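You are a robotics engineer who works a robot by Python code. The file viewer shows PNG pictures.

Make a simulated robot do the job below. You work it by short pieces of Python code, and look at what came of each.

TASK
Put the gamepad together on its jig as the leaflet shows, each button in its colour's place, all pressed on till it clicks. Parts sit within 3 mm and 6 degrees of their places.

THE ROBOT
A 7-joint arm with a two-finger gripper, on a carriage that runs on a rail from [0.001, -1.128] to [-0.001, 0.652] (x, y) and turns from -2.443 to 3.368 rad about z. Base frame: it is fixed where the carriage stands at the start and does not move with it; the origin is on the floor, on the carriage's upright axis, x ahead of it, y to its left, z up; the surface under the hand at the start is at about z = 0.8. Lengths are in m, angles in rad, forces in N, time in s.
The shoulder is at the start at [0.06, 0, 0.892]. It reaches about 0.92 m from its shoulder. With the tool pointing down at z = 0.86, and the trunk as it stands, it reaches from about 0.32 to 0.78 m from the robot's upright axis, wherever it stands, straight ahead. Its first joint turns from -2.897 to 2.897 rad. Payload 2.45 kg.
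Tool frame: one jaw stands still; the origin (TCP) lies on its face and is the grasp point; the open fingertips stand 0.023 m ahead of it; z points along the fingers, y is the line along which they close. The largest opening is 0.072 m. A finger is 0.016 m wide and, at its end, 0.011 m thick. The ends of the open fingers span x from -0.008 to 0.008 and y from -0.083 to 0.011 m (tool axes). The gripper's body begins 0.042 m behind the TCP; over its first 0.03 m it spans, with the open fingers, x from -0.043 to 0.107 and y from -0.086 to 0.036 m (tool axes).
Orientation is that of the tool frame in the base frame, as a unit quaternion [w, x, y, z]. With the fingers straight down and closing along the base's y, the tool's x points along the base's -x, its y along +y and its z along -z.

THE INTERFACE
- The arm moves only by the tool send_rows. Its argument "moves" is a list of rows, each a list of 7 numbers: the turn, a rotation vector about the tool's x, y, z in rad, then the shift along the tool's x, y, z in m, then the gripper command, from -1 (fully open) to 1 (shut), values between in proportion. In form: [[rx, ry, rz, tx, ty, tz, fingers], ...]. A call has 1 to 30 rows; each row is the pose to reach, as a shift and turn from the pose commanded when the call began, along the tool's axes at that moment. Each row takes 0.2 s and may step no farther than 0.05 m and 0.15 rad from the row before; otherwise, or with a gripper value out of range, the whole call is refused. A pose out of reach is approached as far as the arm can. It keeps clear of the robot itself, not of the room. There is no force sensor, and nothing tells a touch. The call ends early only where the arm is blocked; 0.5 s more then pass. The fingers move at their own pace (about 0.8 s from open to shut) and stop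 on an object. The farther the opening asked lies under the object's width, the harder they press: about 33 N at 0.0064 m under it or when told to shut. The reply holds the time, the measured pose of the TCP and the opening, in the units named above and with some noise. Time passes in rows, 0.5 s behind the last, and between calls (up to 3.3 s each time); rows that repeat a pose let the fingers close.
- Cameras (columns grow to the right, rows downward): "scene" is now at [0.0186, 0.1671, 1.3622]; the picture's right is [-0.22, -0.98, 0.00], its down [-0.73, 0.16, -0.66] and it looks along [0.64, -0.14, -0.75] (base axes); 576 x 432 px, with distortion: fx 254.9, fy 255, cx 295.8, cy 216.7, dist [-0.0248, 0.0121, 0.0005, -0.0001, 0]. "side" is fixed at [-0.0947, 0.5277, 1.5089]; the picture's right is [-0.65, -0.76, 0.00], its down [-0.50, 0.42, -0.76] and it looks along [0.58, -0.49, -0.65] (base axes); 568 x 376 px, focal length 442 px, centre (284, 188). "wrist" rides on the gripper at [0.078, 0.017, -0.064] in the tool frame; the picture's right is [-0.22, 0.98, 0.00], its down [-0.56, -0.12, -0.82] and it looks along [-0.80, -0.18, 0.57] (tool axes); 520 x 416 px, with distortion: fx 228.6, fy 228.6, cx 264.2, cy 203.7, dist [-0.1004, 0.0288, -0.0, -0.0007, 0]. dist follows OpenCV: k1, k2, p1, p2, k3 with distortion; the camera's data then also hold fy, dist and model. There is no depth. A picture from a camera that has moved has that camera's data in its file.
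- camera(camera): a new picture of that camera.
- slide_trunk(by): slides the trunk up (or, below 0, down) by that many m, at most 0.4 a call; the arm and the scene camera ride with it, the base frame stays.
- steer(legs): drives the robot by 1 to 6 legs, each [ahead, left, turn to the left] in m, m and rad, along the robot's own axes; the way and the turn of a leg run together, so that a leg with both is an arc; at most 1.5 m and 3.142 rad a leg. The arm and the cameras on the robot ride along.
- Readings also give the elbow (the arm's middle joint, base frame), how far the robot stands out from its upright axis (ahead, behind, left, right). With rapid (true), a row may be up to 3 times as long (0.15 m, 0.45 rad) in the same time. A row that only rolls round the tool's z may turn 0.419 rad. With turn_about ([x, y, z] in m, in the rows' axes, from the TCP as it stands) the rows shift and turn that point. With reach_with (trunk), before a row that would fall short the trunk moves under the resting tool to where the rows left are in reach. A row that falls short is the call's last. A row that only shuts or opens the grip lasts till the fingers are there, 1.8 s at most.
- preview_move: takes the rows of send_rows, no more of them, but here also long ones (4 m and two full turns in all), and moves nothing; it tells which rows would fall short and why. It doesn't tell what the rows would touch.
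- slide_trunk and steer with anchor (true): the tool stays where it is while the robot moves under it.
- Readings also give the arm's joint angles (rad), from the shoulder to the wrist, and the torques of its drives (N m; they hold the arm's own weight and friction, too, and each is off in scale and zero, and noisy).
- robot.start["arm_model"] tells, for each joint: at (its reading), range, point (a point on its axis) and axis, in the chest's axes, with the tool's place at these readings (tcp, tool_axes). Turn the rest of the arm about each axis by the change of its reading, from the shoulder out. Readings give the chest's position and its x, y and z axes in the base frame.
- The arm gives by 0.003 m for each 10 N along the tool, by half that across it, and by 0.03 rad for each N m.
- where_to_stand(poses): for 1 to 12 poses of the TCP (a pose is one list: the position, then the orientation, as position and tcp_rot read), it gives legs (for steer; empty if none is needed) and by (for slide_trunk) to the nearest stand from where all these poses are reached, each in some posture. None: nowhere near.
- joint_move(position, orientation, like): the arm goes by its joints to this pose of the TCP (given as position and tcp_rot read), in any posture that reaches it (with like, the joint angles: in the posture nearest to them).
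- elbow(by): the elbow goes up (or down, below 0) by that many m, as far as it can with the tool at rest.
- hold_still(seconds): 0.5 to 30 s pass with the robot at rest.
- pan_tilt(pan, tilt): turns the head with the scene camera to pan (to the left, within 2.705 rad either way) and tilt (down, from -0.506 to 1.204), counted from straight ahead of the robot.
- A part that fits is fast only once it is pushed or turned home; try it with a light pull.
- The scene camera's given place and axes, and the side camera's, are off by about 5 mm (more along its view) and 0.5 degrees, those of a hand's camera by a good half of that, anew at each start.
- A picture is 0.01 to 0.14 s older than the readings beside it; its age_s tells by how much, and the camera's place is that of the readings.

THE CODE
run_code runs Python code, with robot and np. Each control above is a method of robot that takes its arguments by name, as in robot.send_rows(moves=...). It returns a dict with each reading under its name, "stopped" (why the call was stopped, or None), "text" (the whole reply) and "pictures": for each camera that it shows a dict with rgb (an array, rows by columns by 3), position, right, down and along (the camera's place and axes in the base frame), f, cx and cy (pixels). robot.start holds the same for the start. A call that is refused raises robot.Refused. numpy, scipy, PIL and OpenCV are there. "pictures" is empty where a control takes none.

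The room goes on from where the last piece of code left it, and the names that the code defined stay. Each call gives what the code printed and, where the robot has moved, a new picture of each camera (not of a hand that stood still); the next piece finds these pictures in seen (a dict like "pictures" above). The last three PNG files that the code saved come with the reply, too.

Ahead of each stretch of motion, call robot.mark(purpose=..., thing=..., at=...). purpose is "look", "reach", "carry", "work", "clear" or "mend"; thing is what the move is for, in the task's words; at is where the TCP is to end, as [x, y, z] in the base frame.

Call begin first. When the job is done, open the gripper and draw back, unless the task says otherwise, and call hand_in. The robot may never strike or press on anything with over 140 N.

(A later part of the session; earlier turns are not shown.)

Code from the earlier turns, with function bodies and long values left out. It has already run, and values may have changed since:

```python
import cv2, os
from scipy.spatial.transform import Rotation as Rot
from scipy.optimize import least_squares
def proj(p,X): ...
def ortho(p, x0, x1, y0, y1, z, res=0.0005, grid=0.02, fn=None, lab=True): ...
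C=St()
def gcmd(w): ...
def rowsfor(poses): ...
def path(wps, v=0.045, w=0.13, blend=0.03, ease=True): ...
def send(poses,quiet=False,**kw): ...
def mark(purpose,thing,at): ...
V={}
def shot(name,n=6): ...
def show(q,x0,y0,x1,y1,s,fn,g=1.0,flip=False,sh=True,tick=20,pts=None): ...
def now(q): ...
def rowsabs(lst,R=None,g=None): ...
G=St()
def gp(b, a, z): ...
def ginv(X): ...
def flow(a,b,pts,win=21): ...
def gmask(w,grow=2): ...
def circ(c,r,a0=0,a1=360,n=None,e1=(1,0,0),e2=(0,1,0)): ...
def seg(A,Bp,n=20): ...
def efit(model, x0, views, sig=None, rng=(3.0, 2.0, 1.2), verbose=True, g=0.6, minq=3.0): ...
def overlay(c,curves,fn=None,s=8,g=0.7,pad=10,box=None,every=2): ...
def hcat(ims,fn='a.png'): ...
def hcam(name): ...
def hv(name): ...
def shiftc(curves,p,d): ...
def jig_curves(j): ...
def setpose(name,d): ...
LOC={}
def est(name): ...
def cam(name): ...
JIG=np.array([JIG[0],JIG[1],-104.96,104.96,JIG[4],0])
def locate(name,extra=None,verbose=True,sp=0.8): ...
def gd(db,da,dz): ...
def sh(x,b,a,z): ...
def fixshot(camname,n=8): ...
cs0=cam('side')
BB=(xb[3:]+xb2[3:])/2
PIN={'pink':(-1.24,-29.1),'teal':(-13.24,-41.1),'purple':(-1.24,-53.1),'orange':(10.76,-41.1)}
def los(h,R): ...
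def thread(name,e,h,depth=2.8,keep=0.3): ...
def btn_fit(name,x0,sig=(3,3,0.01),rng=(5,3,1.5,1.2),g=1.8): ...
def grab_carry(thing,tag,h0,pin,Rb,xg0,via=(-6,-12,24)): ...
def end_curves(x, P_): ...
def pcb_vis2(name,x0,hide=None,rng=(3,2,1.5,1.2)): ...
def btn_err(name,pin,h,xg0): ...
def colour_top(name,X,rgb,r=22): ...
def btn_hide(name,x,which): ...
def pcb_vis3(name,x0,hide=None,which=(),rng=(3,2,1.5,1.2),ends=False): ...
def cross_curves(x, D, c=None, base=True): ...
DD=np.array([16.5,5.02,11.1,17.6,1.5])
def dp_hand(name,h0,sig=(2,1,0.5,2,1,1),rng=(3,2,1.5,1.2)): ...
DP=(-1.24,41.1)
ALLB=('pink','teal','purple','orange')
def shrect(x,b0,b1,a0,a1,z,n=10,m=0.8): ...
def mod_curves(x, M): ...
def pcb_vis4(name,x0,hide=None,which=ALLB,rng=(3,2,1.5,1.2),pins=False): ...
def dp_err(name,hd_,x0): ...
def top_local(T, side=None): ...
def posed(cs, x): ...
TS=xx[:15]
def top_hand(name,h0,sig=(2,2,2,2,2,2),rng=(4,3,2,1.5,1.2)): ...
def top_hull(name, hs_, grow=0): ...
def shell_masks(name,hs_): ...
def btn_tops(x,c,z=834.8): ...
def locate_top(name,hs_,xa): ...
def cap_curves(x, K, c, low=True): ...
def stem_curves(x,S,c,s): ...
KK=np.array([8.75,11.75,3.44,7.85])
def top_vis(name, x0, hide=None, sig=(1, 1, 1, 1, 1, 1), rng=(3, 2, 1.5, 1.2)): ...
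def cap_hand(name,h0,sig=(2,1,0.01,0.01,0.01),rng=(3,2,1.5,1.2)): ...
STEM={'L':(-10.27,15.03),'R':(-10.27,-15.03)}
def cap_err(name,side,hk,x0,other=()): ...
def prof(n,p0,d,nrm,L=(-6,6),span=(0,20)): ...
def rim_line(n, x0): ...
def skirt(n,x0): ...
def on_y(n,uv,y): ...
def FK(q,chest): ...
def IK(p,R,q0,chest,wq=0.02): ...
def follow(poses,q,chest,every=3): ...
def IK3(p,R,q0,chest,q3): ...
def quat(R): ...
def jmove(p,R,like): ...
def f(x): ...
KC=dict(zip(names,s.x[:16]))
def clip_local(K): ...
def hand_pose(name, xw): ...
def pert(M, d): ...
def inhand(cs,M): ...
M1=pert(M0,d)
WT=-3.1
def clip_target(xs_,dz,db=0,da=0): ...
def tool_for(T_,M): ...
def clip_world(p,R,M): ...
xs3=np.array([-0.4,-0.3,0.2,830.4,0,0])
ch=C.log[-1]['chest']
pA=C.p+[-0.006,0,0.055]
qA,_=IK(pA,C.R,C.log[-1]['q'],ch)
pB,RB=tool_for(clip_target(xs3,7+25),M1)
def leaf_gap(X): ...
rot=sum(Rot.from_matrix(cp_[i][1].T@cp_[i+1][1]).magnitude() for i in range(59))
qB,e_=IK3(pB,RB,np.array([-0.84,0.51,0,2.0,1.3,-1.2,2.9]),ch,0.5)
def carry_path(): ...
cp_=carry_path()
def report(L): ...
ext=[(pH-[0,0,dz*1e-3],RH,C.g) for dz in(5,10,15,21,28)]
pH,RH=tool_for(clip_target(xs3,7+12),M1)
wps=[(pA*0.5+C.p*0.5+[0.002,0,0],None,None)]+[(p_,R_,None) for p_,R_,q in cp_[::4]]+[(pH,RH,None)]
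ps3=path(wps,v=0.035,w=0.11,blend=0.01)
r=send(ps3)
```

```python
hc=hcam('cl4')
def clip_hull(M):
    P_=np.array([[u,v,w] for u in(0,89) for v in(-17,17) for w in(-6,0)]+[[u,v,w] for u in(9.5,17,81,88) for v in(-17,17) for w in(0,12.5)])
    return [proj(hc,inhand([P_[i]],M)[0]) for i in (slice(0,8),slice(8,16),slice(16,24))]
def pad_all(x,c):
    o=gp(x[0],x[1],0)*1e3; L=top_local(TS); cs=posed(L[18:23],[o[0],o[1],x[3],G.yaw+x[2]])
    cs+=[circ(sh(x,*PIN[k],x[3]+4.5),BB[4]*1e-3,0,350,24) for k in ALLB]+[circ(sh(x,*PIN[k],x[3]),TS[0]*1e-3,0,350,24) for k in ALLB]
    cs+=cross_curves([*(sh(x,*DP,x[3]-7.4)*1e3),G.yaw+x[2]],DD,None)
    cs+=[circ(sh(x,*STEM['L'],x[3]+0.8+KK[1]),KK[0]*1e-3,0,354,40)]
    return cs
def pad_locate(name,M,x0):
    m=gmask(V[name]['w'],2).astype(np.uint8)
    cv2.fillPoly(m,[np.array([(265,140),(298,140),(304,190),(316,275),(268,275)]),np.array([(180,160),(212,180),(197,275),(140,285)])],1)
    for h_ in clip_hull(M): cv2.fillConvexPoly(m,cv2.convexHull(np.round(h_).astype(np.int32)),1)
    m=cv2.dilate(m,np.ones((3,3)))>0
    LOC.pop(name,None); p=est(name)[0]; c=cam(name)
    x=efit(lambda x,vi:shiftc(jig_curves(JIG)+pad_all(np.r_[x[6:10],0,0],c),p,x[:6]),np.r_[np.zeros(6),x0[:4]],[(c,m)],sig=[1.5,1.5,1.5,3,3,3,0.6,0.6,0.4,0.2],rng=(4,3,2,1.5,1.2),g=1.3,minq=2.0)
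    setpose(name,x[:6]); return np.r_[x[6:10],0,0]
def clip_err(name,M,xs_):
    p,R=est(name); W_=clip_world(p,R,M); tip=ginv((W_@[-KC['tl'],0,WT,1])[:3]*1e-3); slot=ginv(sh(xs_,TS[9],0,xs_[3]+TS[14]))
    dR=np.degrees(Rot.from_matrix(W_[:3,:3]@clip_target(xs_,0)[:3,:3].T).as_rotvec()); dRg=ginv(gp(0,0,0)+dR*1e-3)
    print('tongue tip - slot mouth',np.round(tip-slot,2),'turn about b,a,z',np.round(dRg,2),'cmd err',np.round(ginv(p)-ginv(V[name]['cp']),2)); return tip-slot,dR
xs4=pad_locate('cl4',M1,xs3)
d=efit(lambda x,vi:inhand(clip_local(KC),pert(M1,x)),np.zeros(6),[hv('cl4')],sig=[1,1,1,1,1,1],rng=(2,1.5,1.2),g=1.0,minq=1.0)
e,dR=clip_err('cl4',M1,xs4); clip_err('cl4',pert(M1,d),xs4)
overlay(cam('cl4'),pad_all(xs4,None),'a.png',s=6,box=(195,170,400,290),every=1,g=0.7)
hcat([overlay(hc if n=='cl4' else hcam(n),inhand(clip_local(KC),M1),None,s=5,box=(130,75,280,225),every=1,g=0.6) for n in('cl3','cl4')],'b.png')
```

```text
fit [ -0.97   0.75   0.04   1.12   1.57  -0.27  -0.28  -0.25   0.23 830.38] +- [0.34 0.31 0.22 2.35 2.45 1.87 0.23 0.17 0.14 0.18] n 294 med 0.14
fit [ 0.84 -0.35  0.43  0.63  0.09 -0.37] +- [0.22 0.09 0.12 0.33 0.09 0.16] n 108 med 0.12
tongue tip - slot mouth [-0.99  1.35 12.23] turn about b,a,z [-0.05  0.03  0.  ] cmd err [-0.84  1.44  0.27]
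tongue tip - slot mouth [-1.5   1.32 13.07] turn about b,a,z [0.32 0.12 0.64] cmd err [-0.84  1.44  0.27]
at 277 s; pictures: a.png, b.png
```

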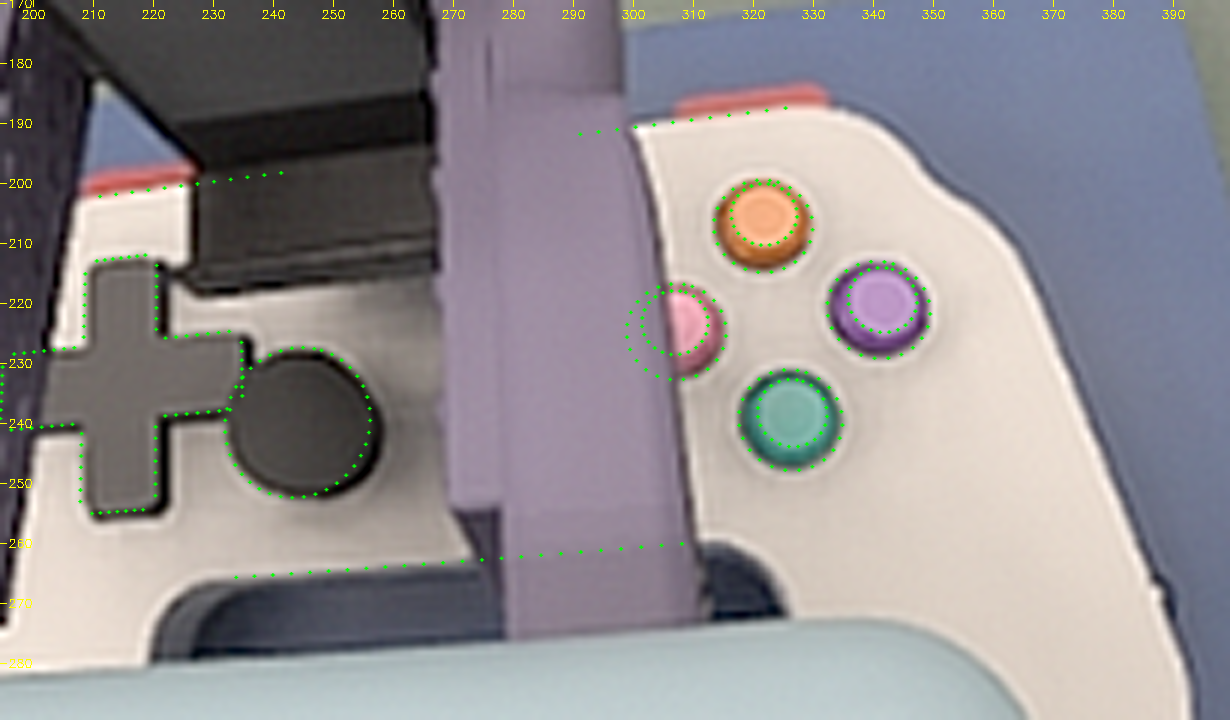

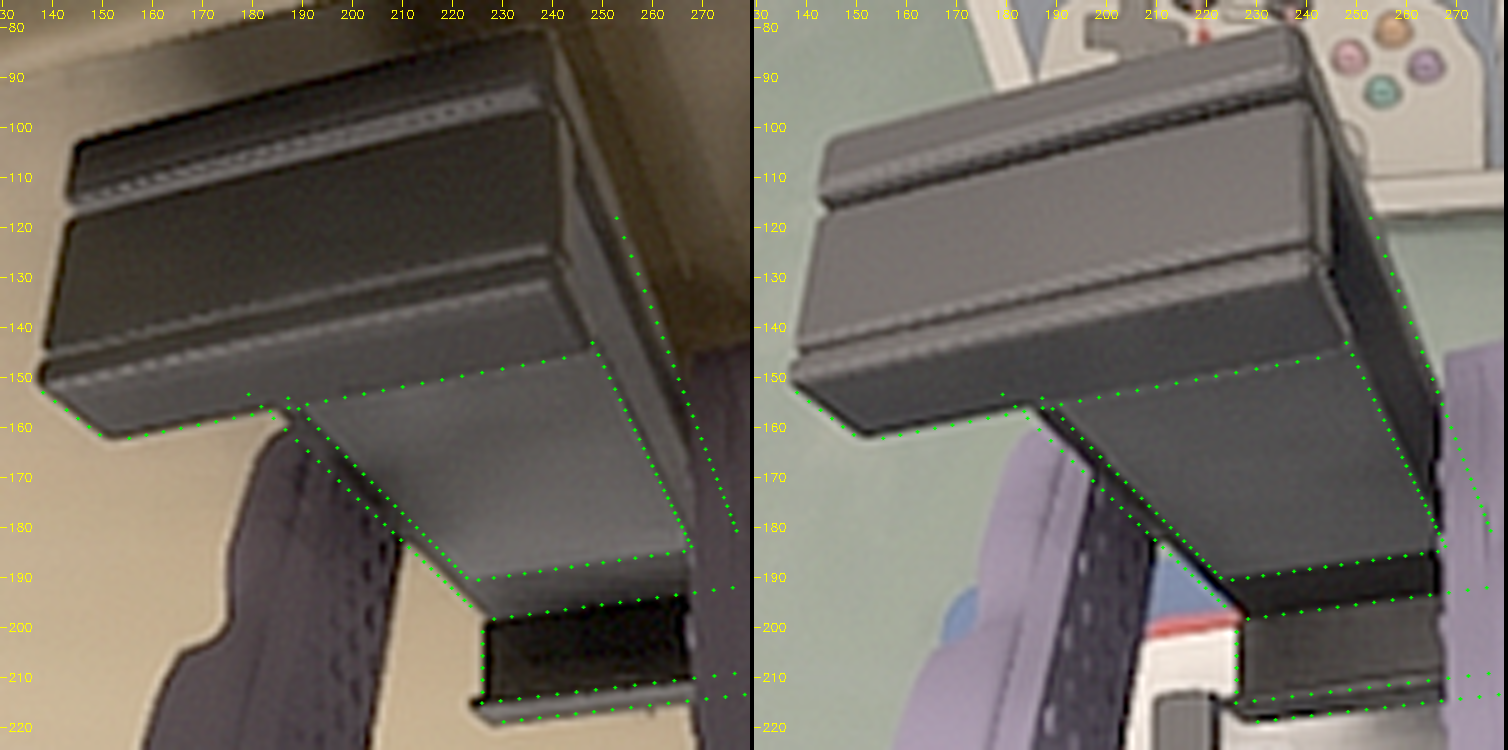

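```python
def top_end(x):
    T_,L_,uT_=x; return [seg([L_-0.3,-15,-T_+0.2],[L_-0.3,15,-T_+0.2],24),seg([L_-0.5,-16.8,-T_+0.3],[60,-16.8,-T_+0.3],16)]
for n in('cl4',): print(efit(lambda x,vi:inhand(top_end(x),M1),[5.2,89,88],[hv(n)],sig=[1,0.7,0.01],rng=(3,2,1.5,1.2),g=1.0,minq=1.0))
WT=-2.65; Mc=pert(M1,d*np.array([0.4,0.4,0.4,0.3,0.3,0.3]))
e,dR=clip_err('cl4',Mc,xs4)
W_=clip_world(*est('cl4'),Mc); lv=(W_@[8,0,0,1])[:3]*1e-3-cam('cl4')['position']; lgc=ginv(gp(0,0,0)+lv/-lv[2]*1e-3); print('line of sight',lgc)
def move_clip(dg,dRv=(0,0,0)):
    W_=clip_world(C.p,C.R,Mc); X=(W_@[-KC['tl'],0,WT,1])[:3]*1e-3; D=Rot.from_rotvec(np.radians(dRv)).as_matrix()
    return X+gd(*dg)+D@(C.p-X),D@C.R
ce=ginv(est('cl4')[0])-ginv(C.p); ep=e-(ce-np.array([0.0,0.5,0.0]))*0.4; dg=-2.5*lgc-ep
send([(*move_clip(dg*s_,-dR*s_),C.g) for s_ in(0.6,1.0)])
shot('cl5'); xs4=pad_locate('cl5',Mc,xs4); e,dR=clip_err('cl5',Mc,xs4); print('at the mouth',e+lgc*e[2])
```

```text
fit [ 5.61 89.13 88.  ] +- [0.23 0.59 0.01] n 17 med 0.07
[ 5.6066 89.1265 88.    ]
tongue tip - slot mouth [-1.64  1.3  12.57] turn about b,a,z [0.06 0.06 0.19] cmd err [-0.84  1.44  0.27]
line of sight [ 0.3975  0.2428 -1.    ]
t 277.3 cmd [0.4666 0.2974 0.8926] dp mm [-0.2  0.3  0.3] dr mrad [ 1.3 -0.5  0.7] w 0.0326 q [-0.8   0.64  0.32  1.98  1.3  -1.28  2.92] tau [0.68, -17.55, 0.76, -6.33, -0.43, -0.88, 0.15] chest z 0.893
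fit [ -0.83   0.86  -0.43   0.61   1.51  -1.9   -0.44  -0.18   0.26 830.4 ] +- [0.32 0.28 0.18 2.16 2.41 1.79 0.23 0.17 0.13 0.17] n 282 med 0.13
tongue tip - slot mouth [-0.94 -0.35  2.67] turn about b,a,z [ 0.11  0.01 -0.24] cmd err [-0.66  1.36  0.33]
at the mouth [0.1258 0.3008 0.    ]
at 277 s; pictures: scene, wrist, side
```

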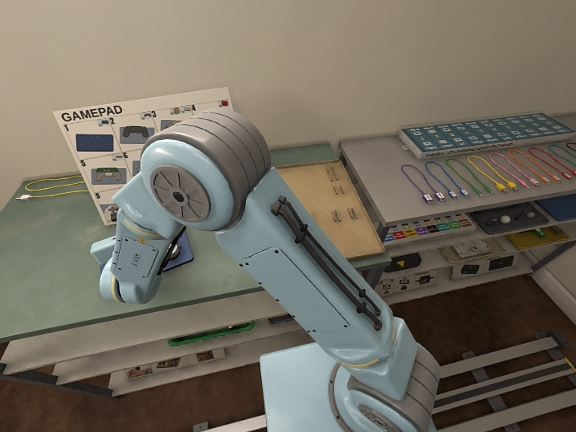

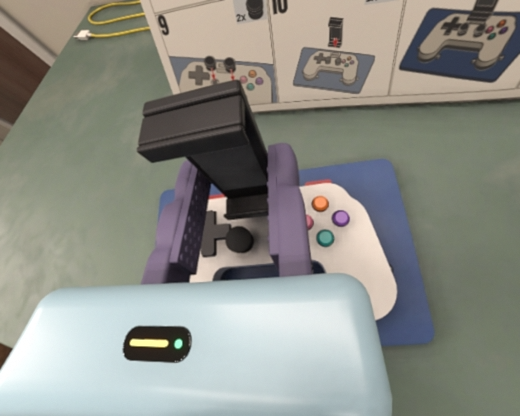

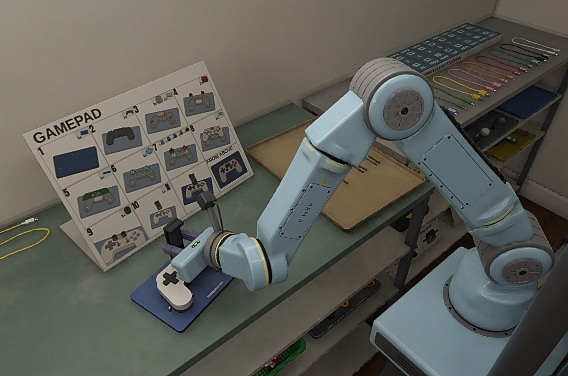

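```python
W=[-0.8*lgc,0.3*lgc,np.array([0.1,0.05,-1.8]),np.array([0,0,-4.0])]
ep=e+np.array([0.15,-0.1,0])
send([(*move_clip(w-ep),C.g) for w in W])
shot('cl6'); xs4=pad_locate('cl6',Mc,xs4); e,dR=clip_err('cl6',Mc,xs4)
print('clip in the grip',flow('cl5','cl6',[(152,160),(238,83),(145,104),(229,217)],11).tolist())
hcat([show(V[k],195,170,350,270,5,None,0.6) for k in('cl5','cl6')],'a.png')
```

```text
t 278.4 cmd [0.4672 0.298  0.8859] dp mm [-1.3  0.8 -0.4] dr mrad [-0.4 -2.3 -3.4] w 0.0326 q [-0.8   0.66  0.32  1.99  1.29 -1.29  2.94] tau [0.32, -16.55, 0.46, -5.29, -0.27, -0.61, 0.09] chest z 0.893
fit [ -0.67   0.25   0.16   1.45   1.12  -0.12  -0.11  -0.24   0.09 830.42] +- [0.29 0.26 0.16 1.99 2.37 1.62 0.21 0.17 0.13 0.16] n 283 med 0.13
tongue tip - slot mouth [-0.91 -0.64 -4.28] turn about b,a,z [ 0.07 -0.06 -0.02] cmd err [-1.14  0.54  0.06]
clip in the grip [[-0.05000000074505806, 0.03999999910593033], [-0.18000000715255737, 0.07999999821186066], [0.03999999910593033, -0.03999999910593033], [-0.2800000011920929, 0.30000001192092896]]
at 278 s; pictures: scene, wrist, side, a.png
```

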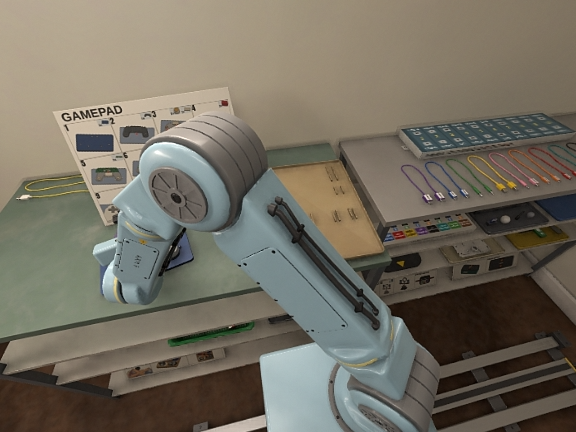

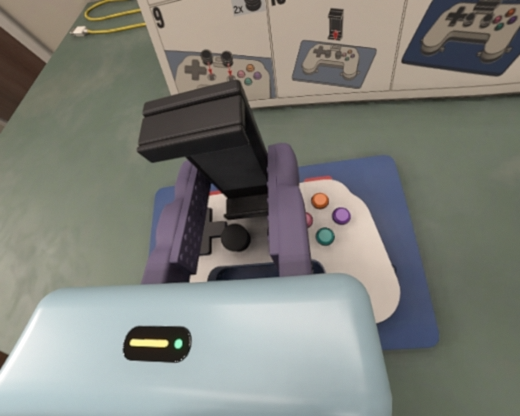

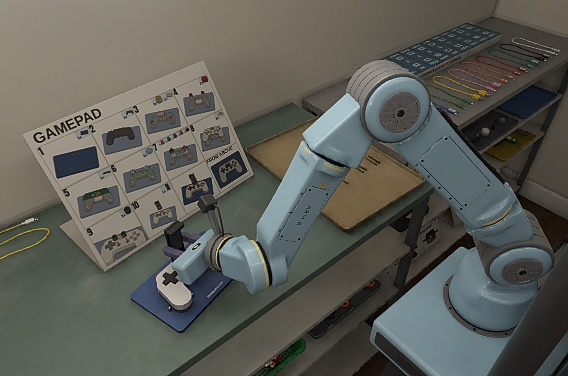

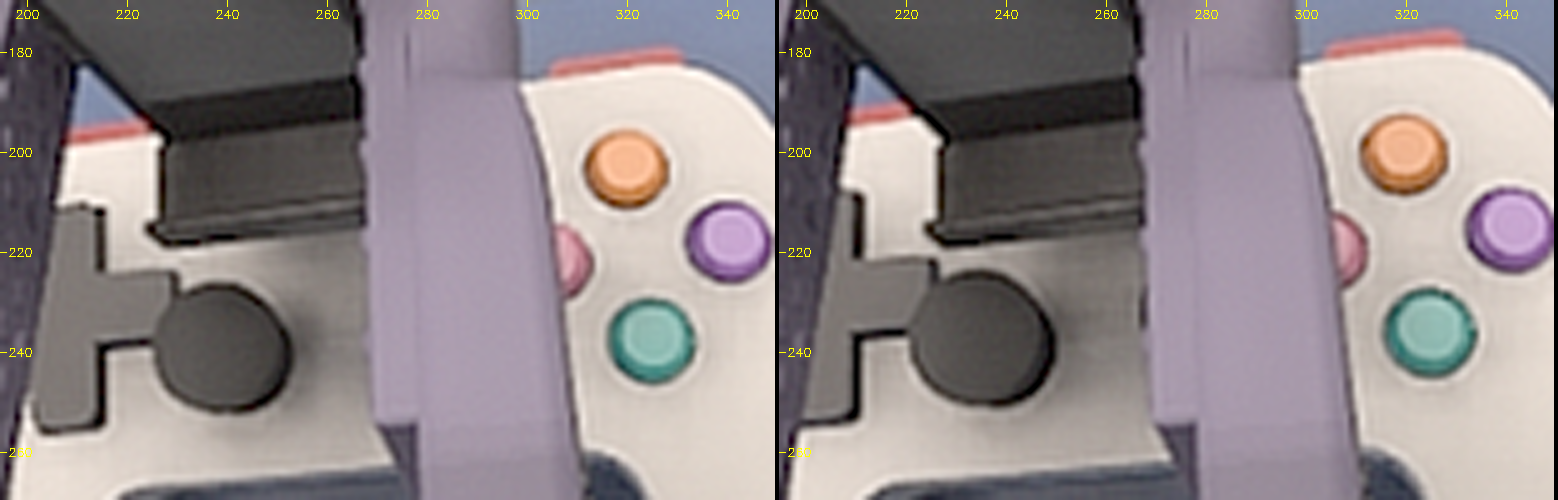

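```python
pc_=C.p+gd(0.2,0.2,-2.8); mark('work','phone clip',pc_); dep=0.009
send(rowsabs([pc_,pc_-[0,0,dep*0.4],pc_-[0,0,dep*0.8],pc_-[0,0,dep]]))
shot('clP'); now(V['clP']); xsP=pad_locate('clP',Mc,xs4)
dP=efit(lambda x,vi:inhand(clip_local(KC),pert(M1,x)),d,[hv('clP')],sig=[2,1,1,1,2,1],rng=(4,3,2,1.5,1.2),g=1.0,minq=1.0)
McP=pert(Mc,dP-d); e,dR=clip_err('clP',McP,xsP)
print('clip in the grip',flow('cl6','clP',[(152,160),(238,83),(145,104),(229,217)],11).tolist())
hcat([show(V[k],130,70,350,270,3.5,None,0.6) for k in('cl6','clP')],'a.png')
```

```text
t 279.3 cmd [0.4674 0.2983 0.8741] dp mm [-0.3 -0.2 11.1] dr mrad [ 13.6 -19.   -2. ] w 0.0326 q [-0.8   0.67  0.31  1.99  1.28 -1.32  2.98] tau [-0.75, -5.03, 0.8, 1.26, 0.73, 2.66, -0.17] chest z 0.8926
picture reading dp [-1.5  0.5 10. ] dr [ 12.1 -19.   -3.5]
fit [ -0.82  -0.2   -0.36   1.26   1.83   0.23   0.04  -0.21   0.08 830.43] +- [0.28 0.25 0.14 1.92 2.35 1.59 0.2  0.16 0.12 0.15] n 285 med 0.13
fit [ 1.09 -0.3   0.46  1.01  0.95 -0.07] +- [0.22 0.09 0.12 0.34 0.09 0.17] n 110 med 0.15
tongue tip - slot mouth [-1.33 -0.2  -5.4 ] turn about b,a,z [ 0.25 -0.33  0.34] cmd err [-1.85  0.59 10.04]
clip in the grip [[-1.0, -1.7599999904632568], [-1.340000033378601, -2.2699999809265137], [-0.7300000190734863, -1.3600000143051147], [0.11999999731779099, 0.6299999952316284]]
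at 279 s; pictures: scene, wrist, side, a.png
```

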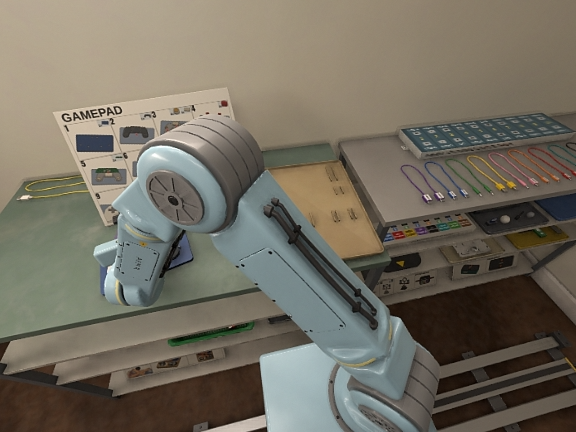

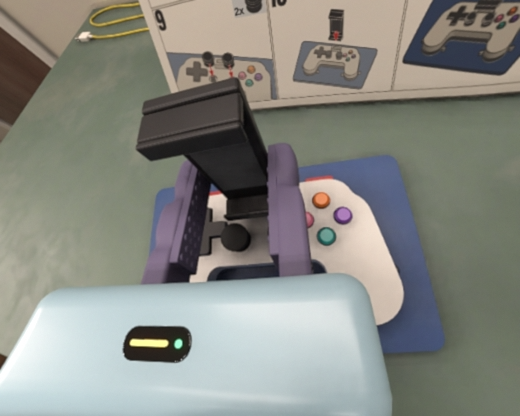

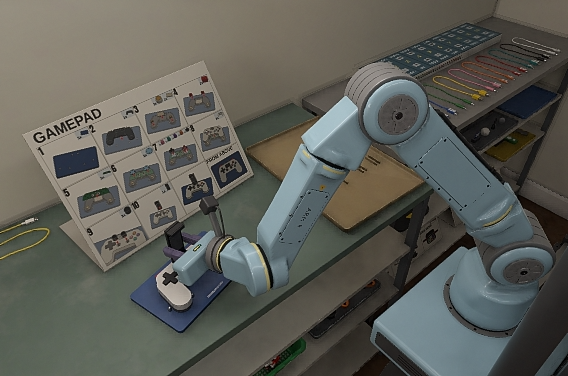

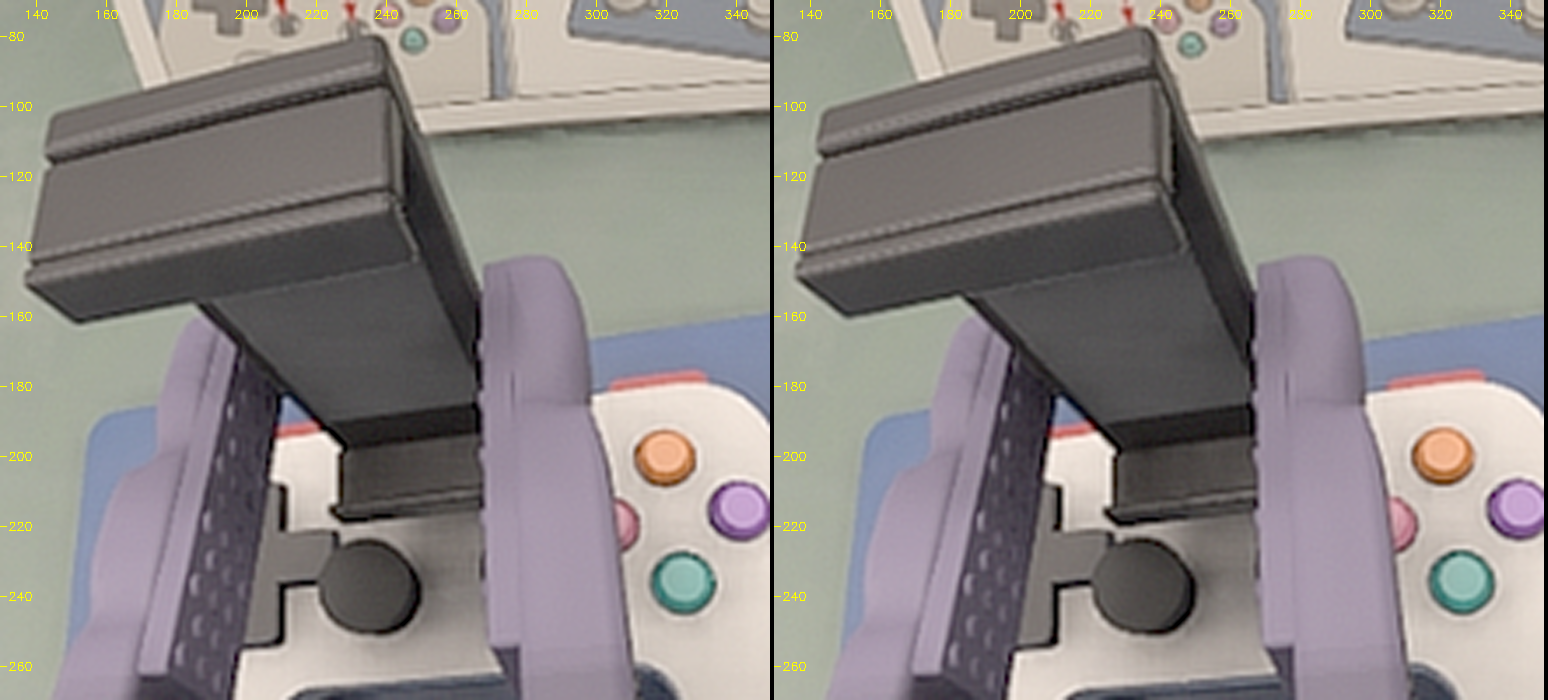

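```python
pz=np.array([*pc_[:2],0.8845])
send(rowsabs([pz-[0,0,0.004],pz,pz+[0,0,0.0022]]))
shot('clL'); now(V['clL']); p2,_=locate('clL',sp=1.5); print('hand rose',np.round((p2-est('clP')[0])*1e3,2))
ptsA=[sh(xsP,*PIN[k],834.9) for k in('orange','purple','teal')]+[sh(xsP,*STEM['L'],843),sh(xsP,15,36,834),sh(xsP,29,-48,823)]
c=cam('clP'); uvA=[proj(c,X) for X in ptsA]
for u,f,X in zip(uvA,flow('clP','clL',uvA,21),ptsA): print(np.round(u),'moved',f,'if left behind',np.round(proj(cam('clL'),X)-u,2))
print('clip in the grip',flow('clP','clL',[(151,158),(237,81),(144,103),(229,217)],11).tolist())
hcat([show(V[k],180,140,420,340,3.2,None,0.6) for k in('clP','clL')],'a.png')
```

```text
t 280.3 cmd [0.4674 0.2983 0.8867] dp mm [-1.8 -0.1 -0.4] dr mrad [ 0.8 -2.2 -5. ] w 0.0326 q [-0.8   0.66  0.31  1.98  1.3  -1.29  2.94] tau [0.51, -18.12, 1.28, -6.22, -0.39, -0.82, 0.04] chest z 0.8915
picture reading dp [-1.6  1.4 -1. ] dr [ 0.1 -3.1 -2.7]
fit [-1.23  0.25 -0.95  0.37  0.13 -0.76] +- [0.24 0.24 0.18 1.71 1.9  1.38] n 62 med 0.07
clL tcp in G [ -3.42 -16.22 885.32] err to cmd [-1.85  1.29 -1.38] rot [ 0.6 -2.1 -3.6]
hand rose [-0.18  0.67  1.2 ]
[321. 198.] moved [0.06 0.1 ] if left behind [ 0.15 -0.74]
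[343. 213.] moved [0.07 0.11] if left behind [-0.09 -0.78]
[326. 234.] moved [0.08 0.09] if left behind [ 0.12 -0.99]
[233. 236.] moved [-0.05 -0.06] if left behind [ 1.06 -0.86]
[209. 207.] moved [ 0.03 -0.03] if left behind [ 0.58 -1.  ]
[327. 179.] moved [0.39 0.18] if left behind [-0.12 -0.93]
clip in the grip [[-0.05000000074505806, -0.11999999731779099], [-0.5699999928474426, -1.0499999523162842], [-0.10000000149011612, -0.15000000596046448], [0.0, 0.10000000149011612]]
at 280 s; pictures: scene, wrist, side, a.png
```

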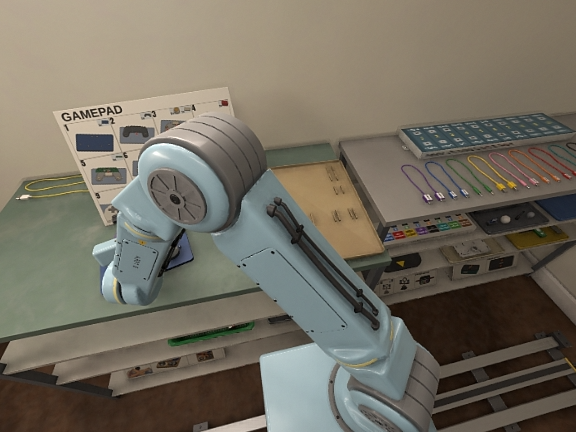

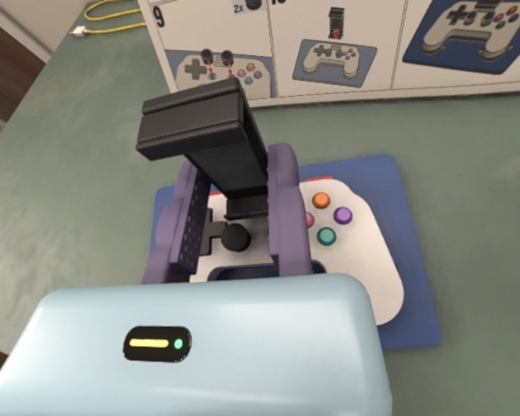

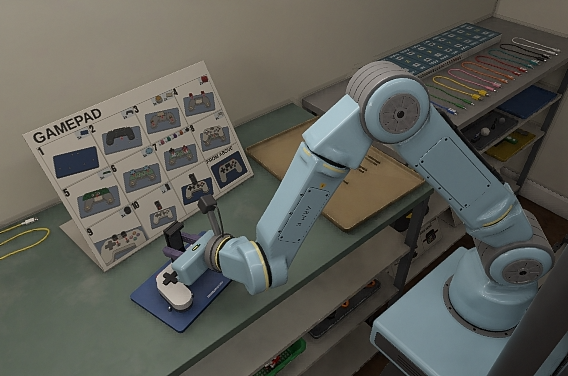

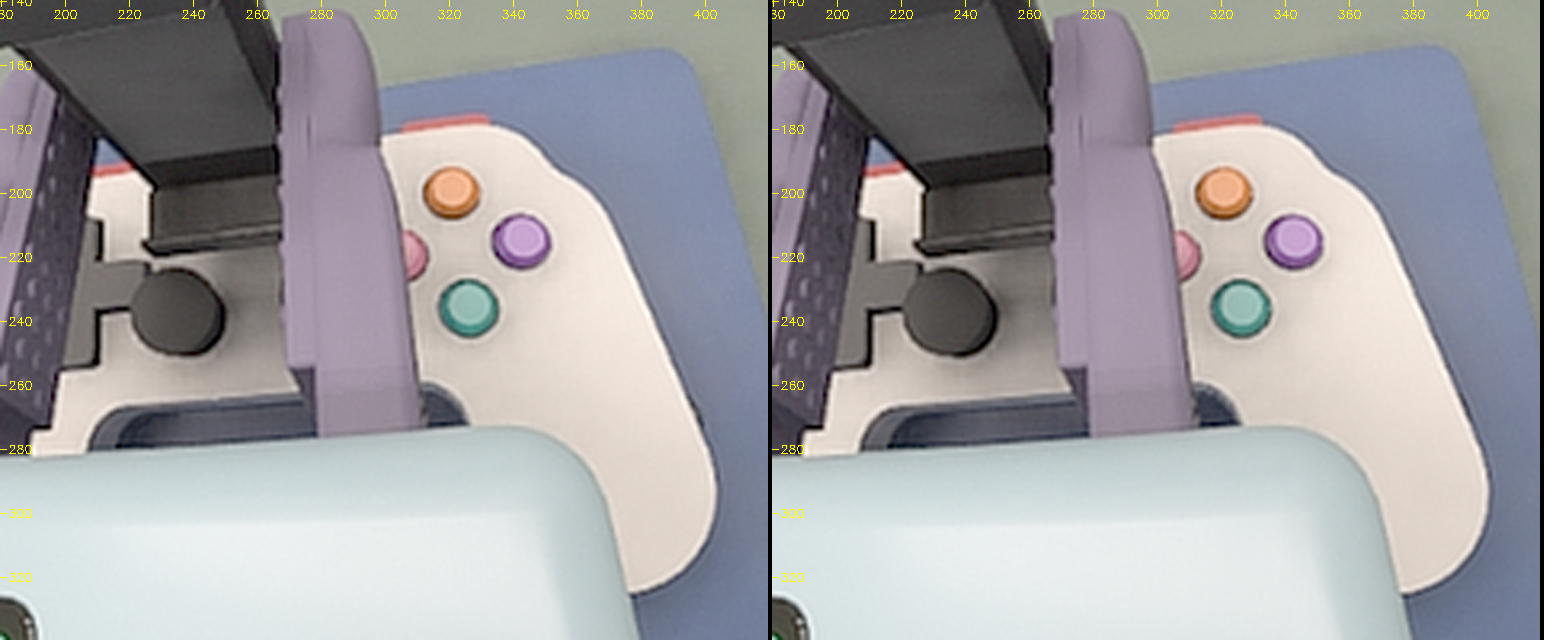

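```python
p=np.array([*(C.p+gd(0.2,-0.3,0))[:2],0.8845]); zt=C.R[:,2]; Yv=C.R[:,1]
end=p+Yv*0.002-zt*0.075+[0,0,0.045]
mark('clear','phone clip',end)
send(rowsabs([p,[*p,gcmd(0.042)]]),quiet=True)
wps=[(p+Yv*0.0018-zt*0.012,None,gcmd(0.05)),(p+Yv*0.002-zt*0.04,None,-1.0),(end,None,-1.0)]
ps=path(wps,v=0.025,blend=0.01); r=robot.preview_move(moves=rowsfor(ps)); print(r['text'])
send(ps)
shot('end1'); locate('end1',sp=1.5)
V['side4']=fixshot('side')
hcat([show(V['end1'],150,60,400,300,3.5,None,0.8),show(V['side4'],120,190,270,340,5.6,None,0.8)],'a.png')
```

```text
every row is in reach
t 282.6 cmd [0.3987 0.2764 0.9495] dp mm [-0.2 -0.1  0.6] dr mrad [-0.3 -0.7 -0.5] w 0.0719 q [-0.87  0.45  0.35  2.12  1.46 -1.3   2.88] tau [0.14, -14.74, 0.43, -6.52, -0.31, -0.85, 0.16] chest z 0.8916
fit [-1.34  0.01 -0.34  0.4   0.05  0.45] +- [0.28 0.35 0.26 1.77 1.69 1.13] n 131 med 0.10
end1 tcp in G [-75.01 -19.66 949.26] err to cmd [-1.37  0.51 -0.28] rot [-0.  -2.4 -2.1]
at 283 s; pictures: scene, wrist, side, a.png
```

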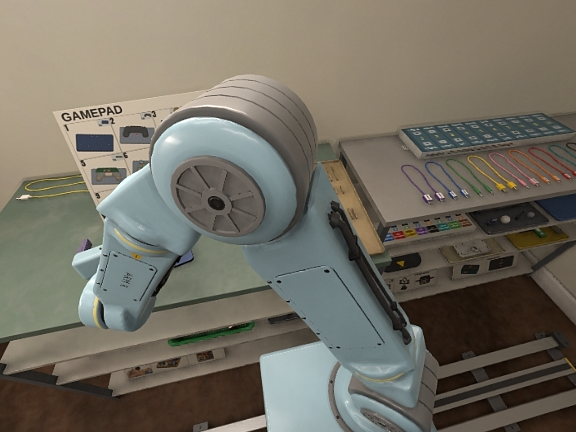

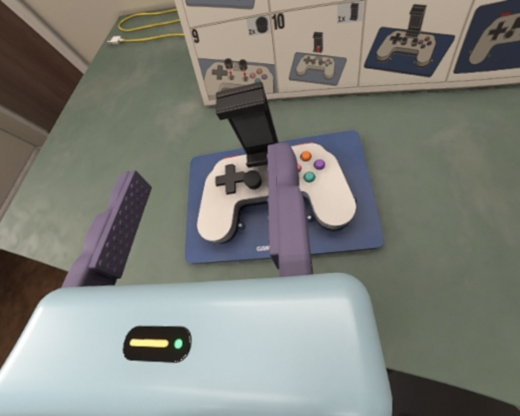

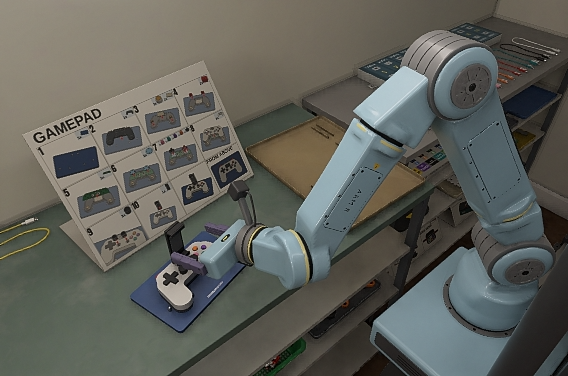

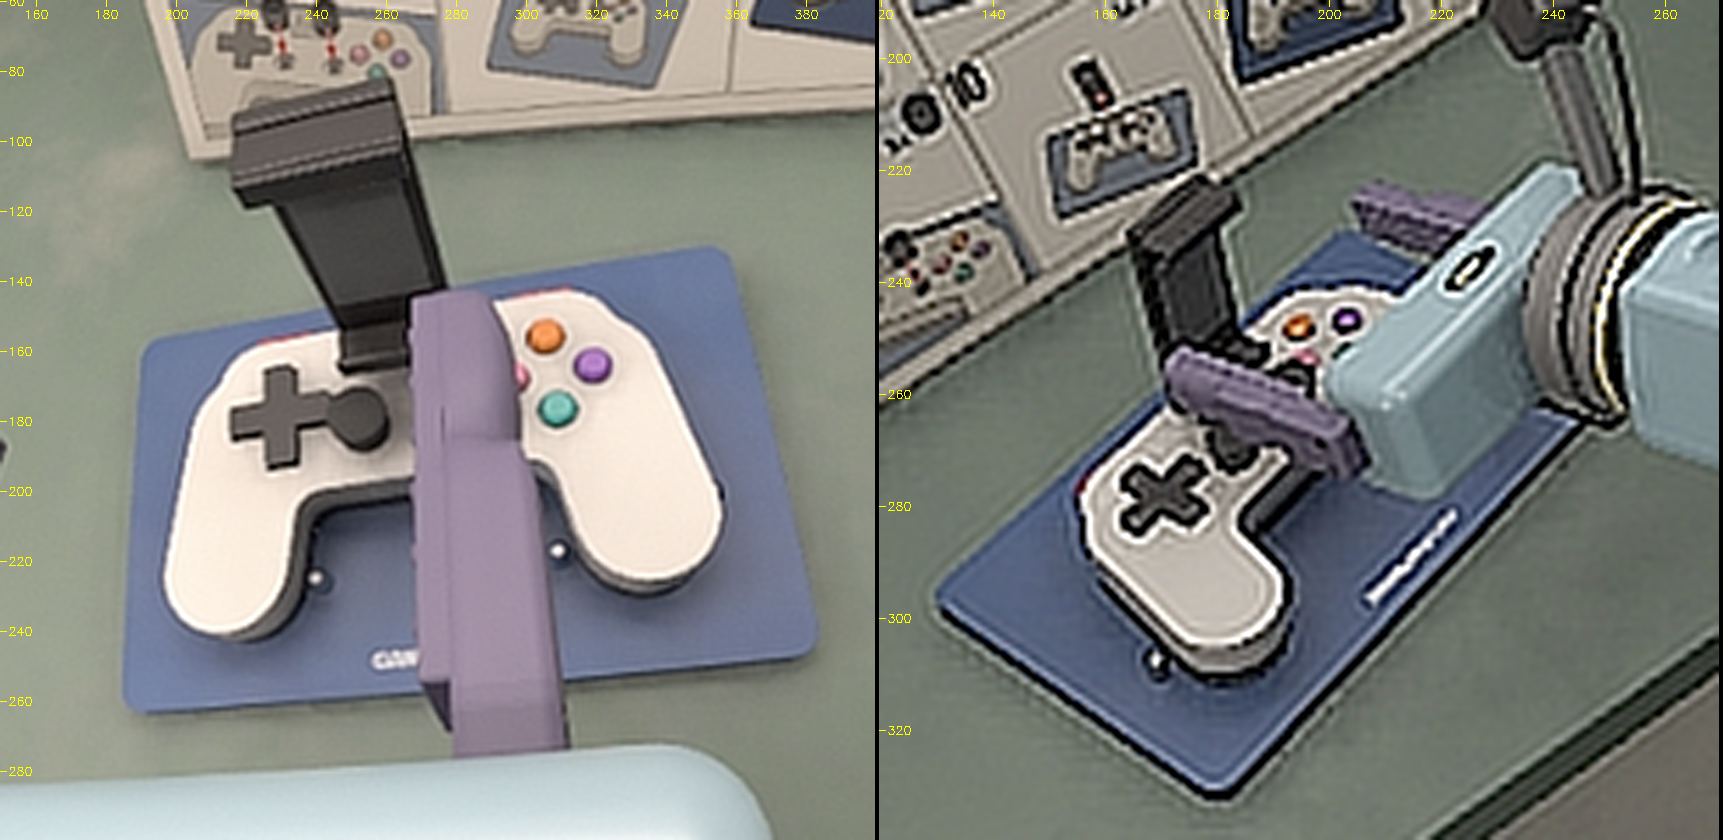

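```python
c=cam('end1'); m=gmask(V['end1']['w'],2).astype(np.uint8)
cv2.fillPoly(m,[np.array([(265,140),(298,140),(304,190),(316,275),(268,275)])],1); m2=m.copy()
cv2.fillPoly(m,[np.array([(214,90),(262,80),(280,145),(270,168),(245,168)])],1)
xe=efit(lambda x,vi:pad_all(np.r_[x,0,0],c),xsP[:4],[(c,m>0)],sig=[1,1,1,1],rng=(3,2,1.5,1.2),g=1.3,minq=2)
xe=np.r_[xe,0,0]; T_=clip_target(xe,0)
f=lambda x,vi:inhand(clip_local(KC)+top_end([5.6,89.1,88]),pert(T_,x))
de=efit(f,np.zeros(6),[(c,m2>0)],sig=[2,0.6,0.6,1,1.5,1],rng=(3,2,1.5,1.2),g=1.0,minq=1.0)
print('clip off its place: up, left, forward (mm), turns (deg)',np.round(de,2))
overlay(c,f(de,0)+pad_all(xe,c),'a.png',s=6,pad=8,every=2,g=0.7)
cs4=dict(cs0); cs4['rgb']=V['side4']['rgb']; cs3=dict(cs0); cs3['rgb']=V['side3']['rgb']
hcat([ortho(k,0.29,0.75,-0.33,0.09,0.8145,res=0.0008,grid=0.05) for k in(cs0,cs3,cs4)],'b.png')
```

```text
fit [ -0.34   0.14   1.24 830.59] +- [0.13 0.08 0.08 0.24] n 278 med 0.15
fit [ 1.04 -0.03  0.95 -0.14  0.76  0.43] +- [0.46 0.11 0.37 0.58 0.28 0.18] n 176 med 0.18
clip off its place: up, left, forward (mm), turns (deg) [ 1.04 -0.03  0.95 -0.14  0.76  0.43]
at 283 s; pictures: a.png, b.png
```

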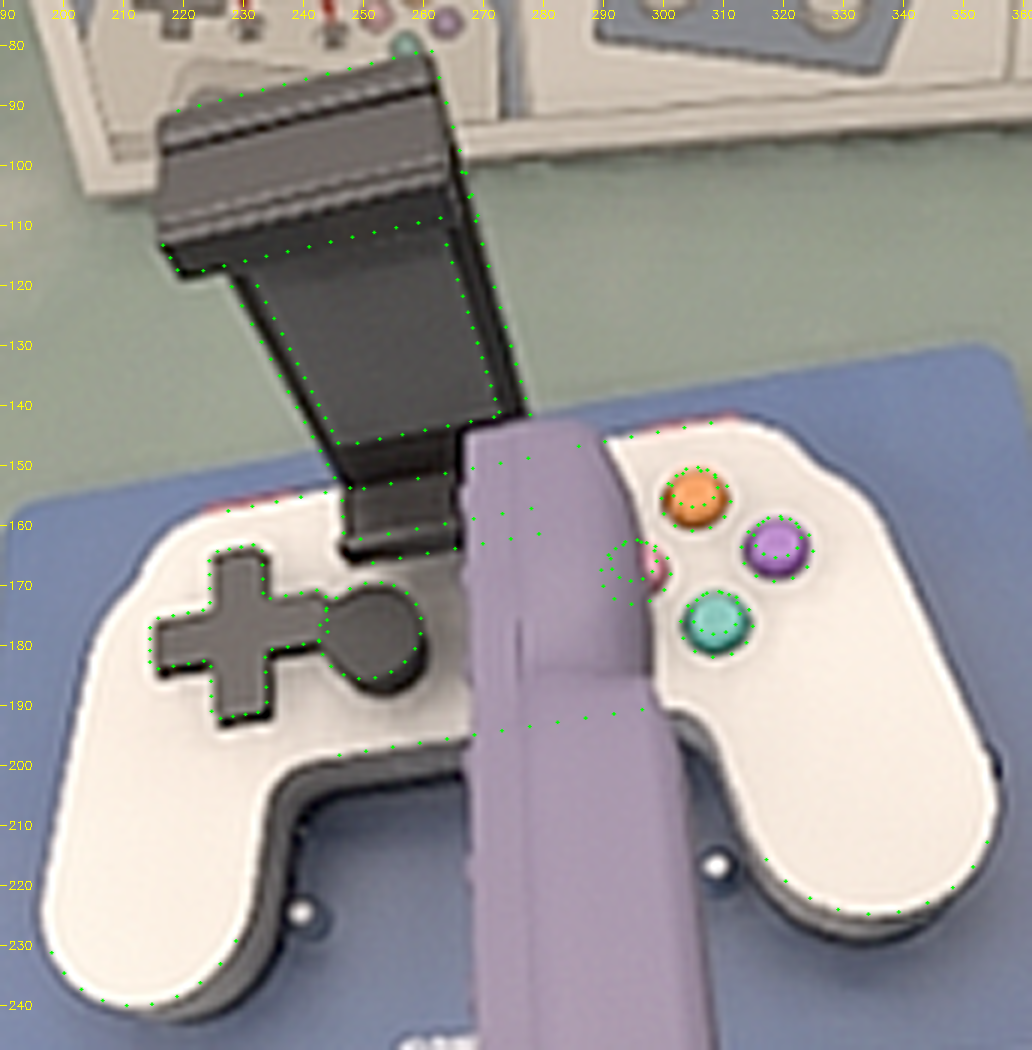

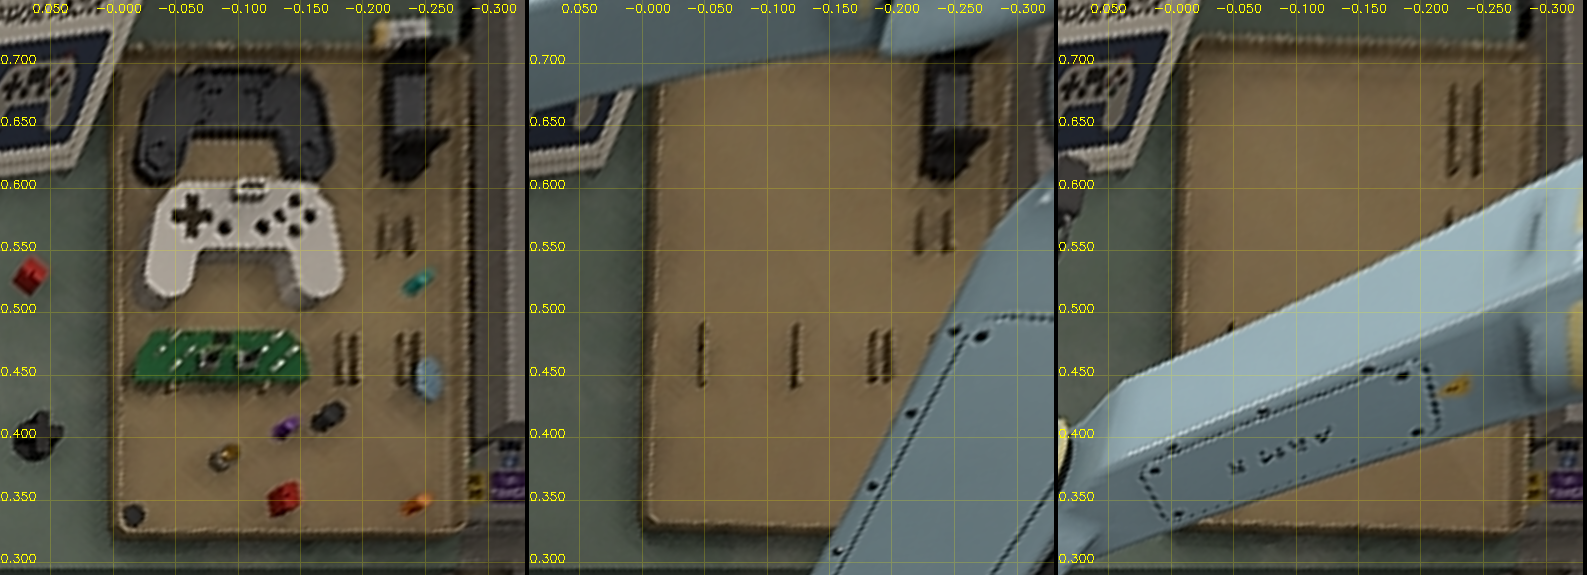

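```python
end=C.p-C.R[:,2]*0.04+[0,0,0.04]
mark('clear','gamepad',end)
ps=path([(end,None,-1.0)],v=0.025); r=robot.preview_move(moves=rowsfor(ps)); print(r['text'])
send(ps)
shot('end2')
show(V['end2'],170,100,380,270,5,'a.png',0.8)
```

```text
every row is in reach
t 283.8 cmd [0.3616 0.2659 1.0002] dp mm [-2.3  0.3 -0. ] dr mrad [-0.3 -0.7 -0.5] w 0.0719 q [-0.91  0.3   0.38  2.15  1.6  -1.27  2.75] tau [0.89, -12.53, -0.35, -7.76, -0.43, -0.72, 0.08] chest z 0.8916
at 284 s; pictures: scene, wrist, side, a.png
```

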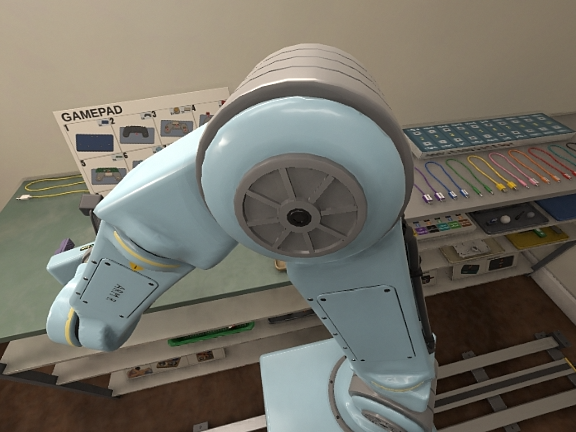

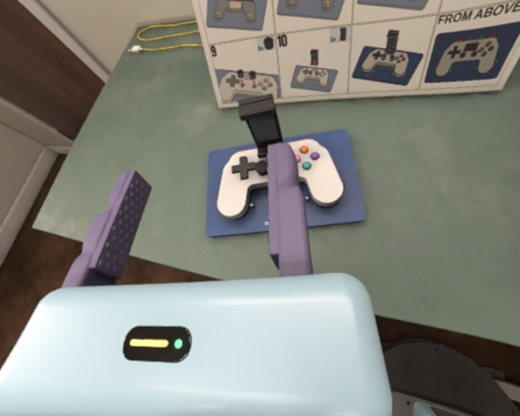

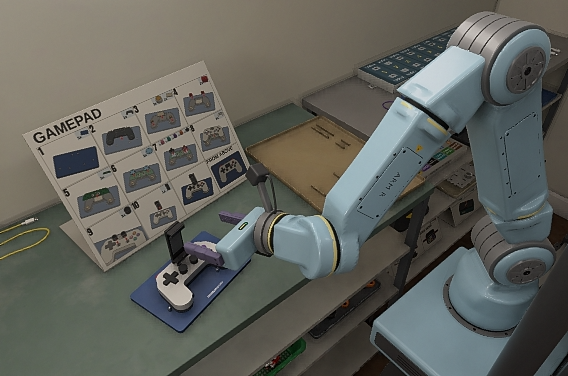

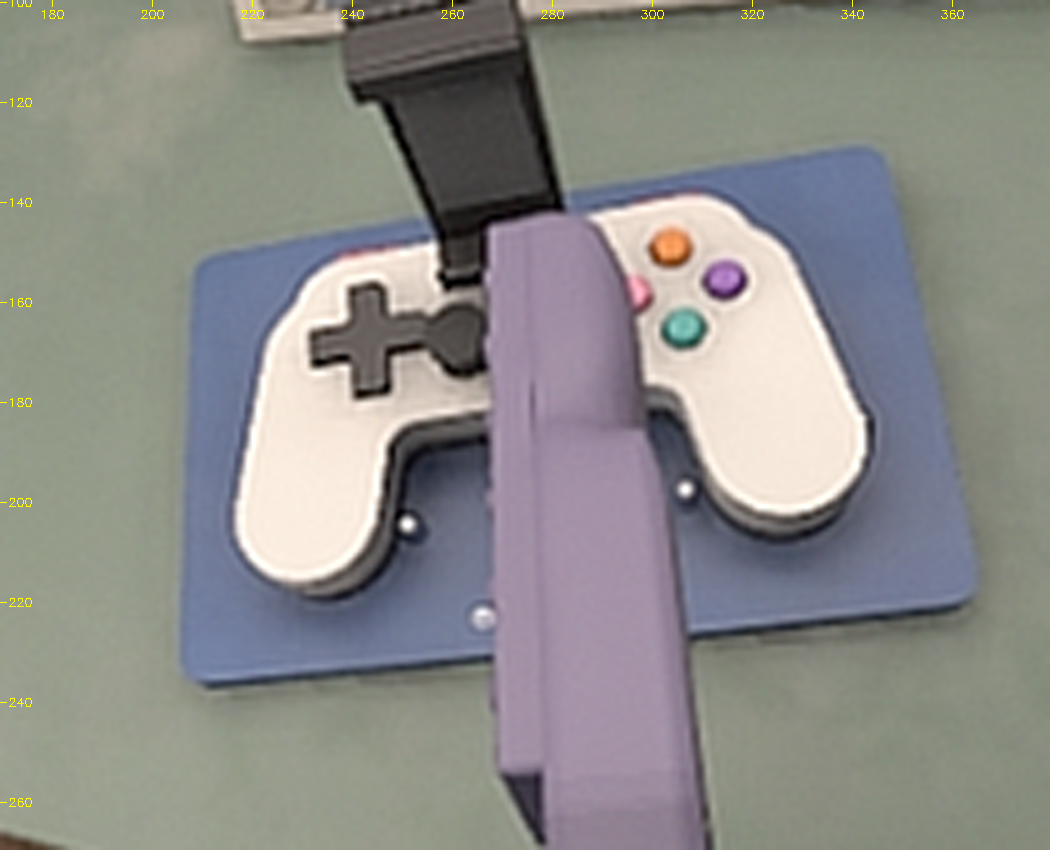

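Request:
hand_in()

```text
Handed in.
```

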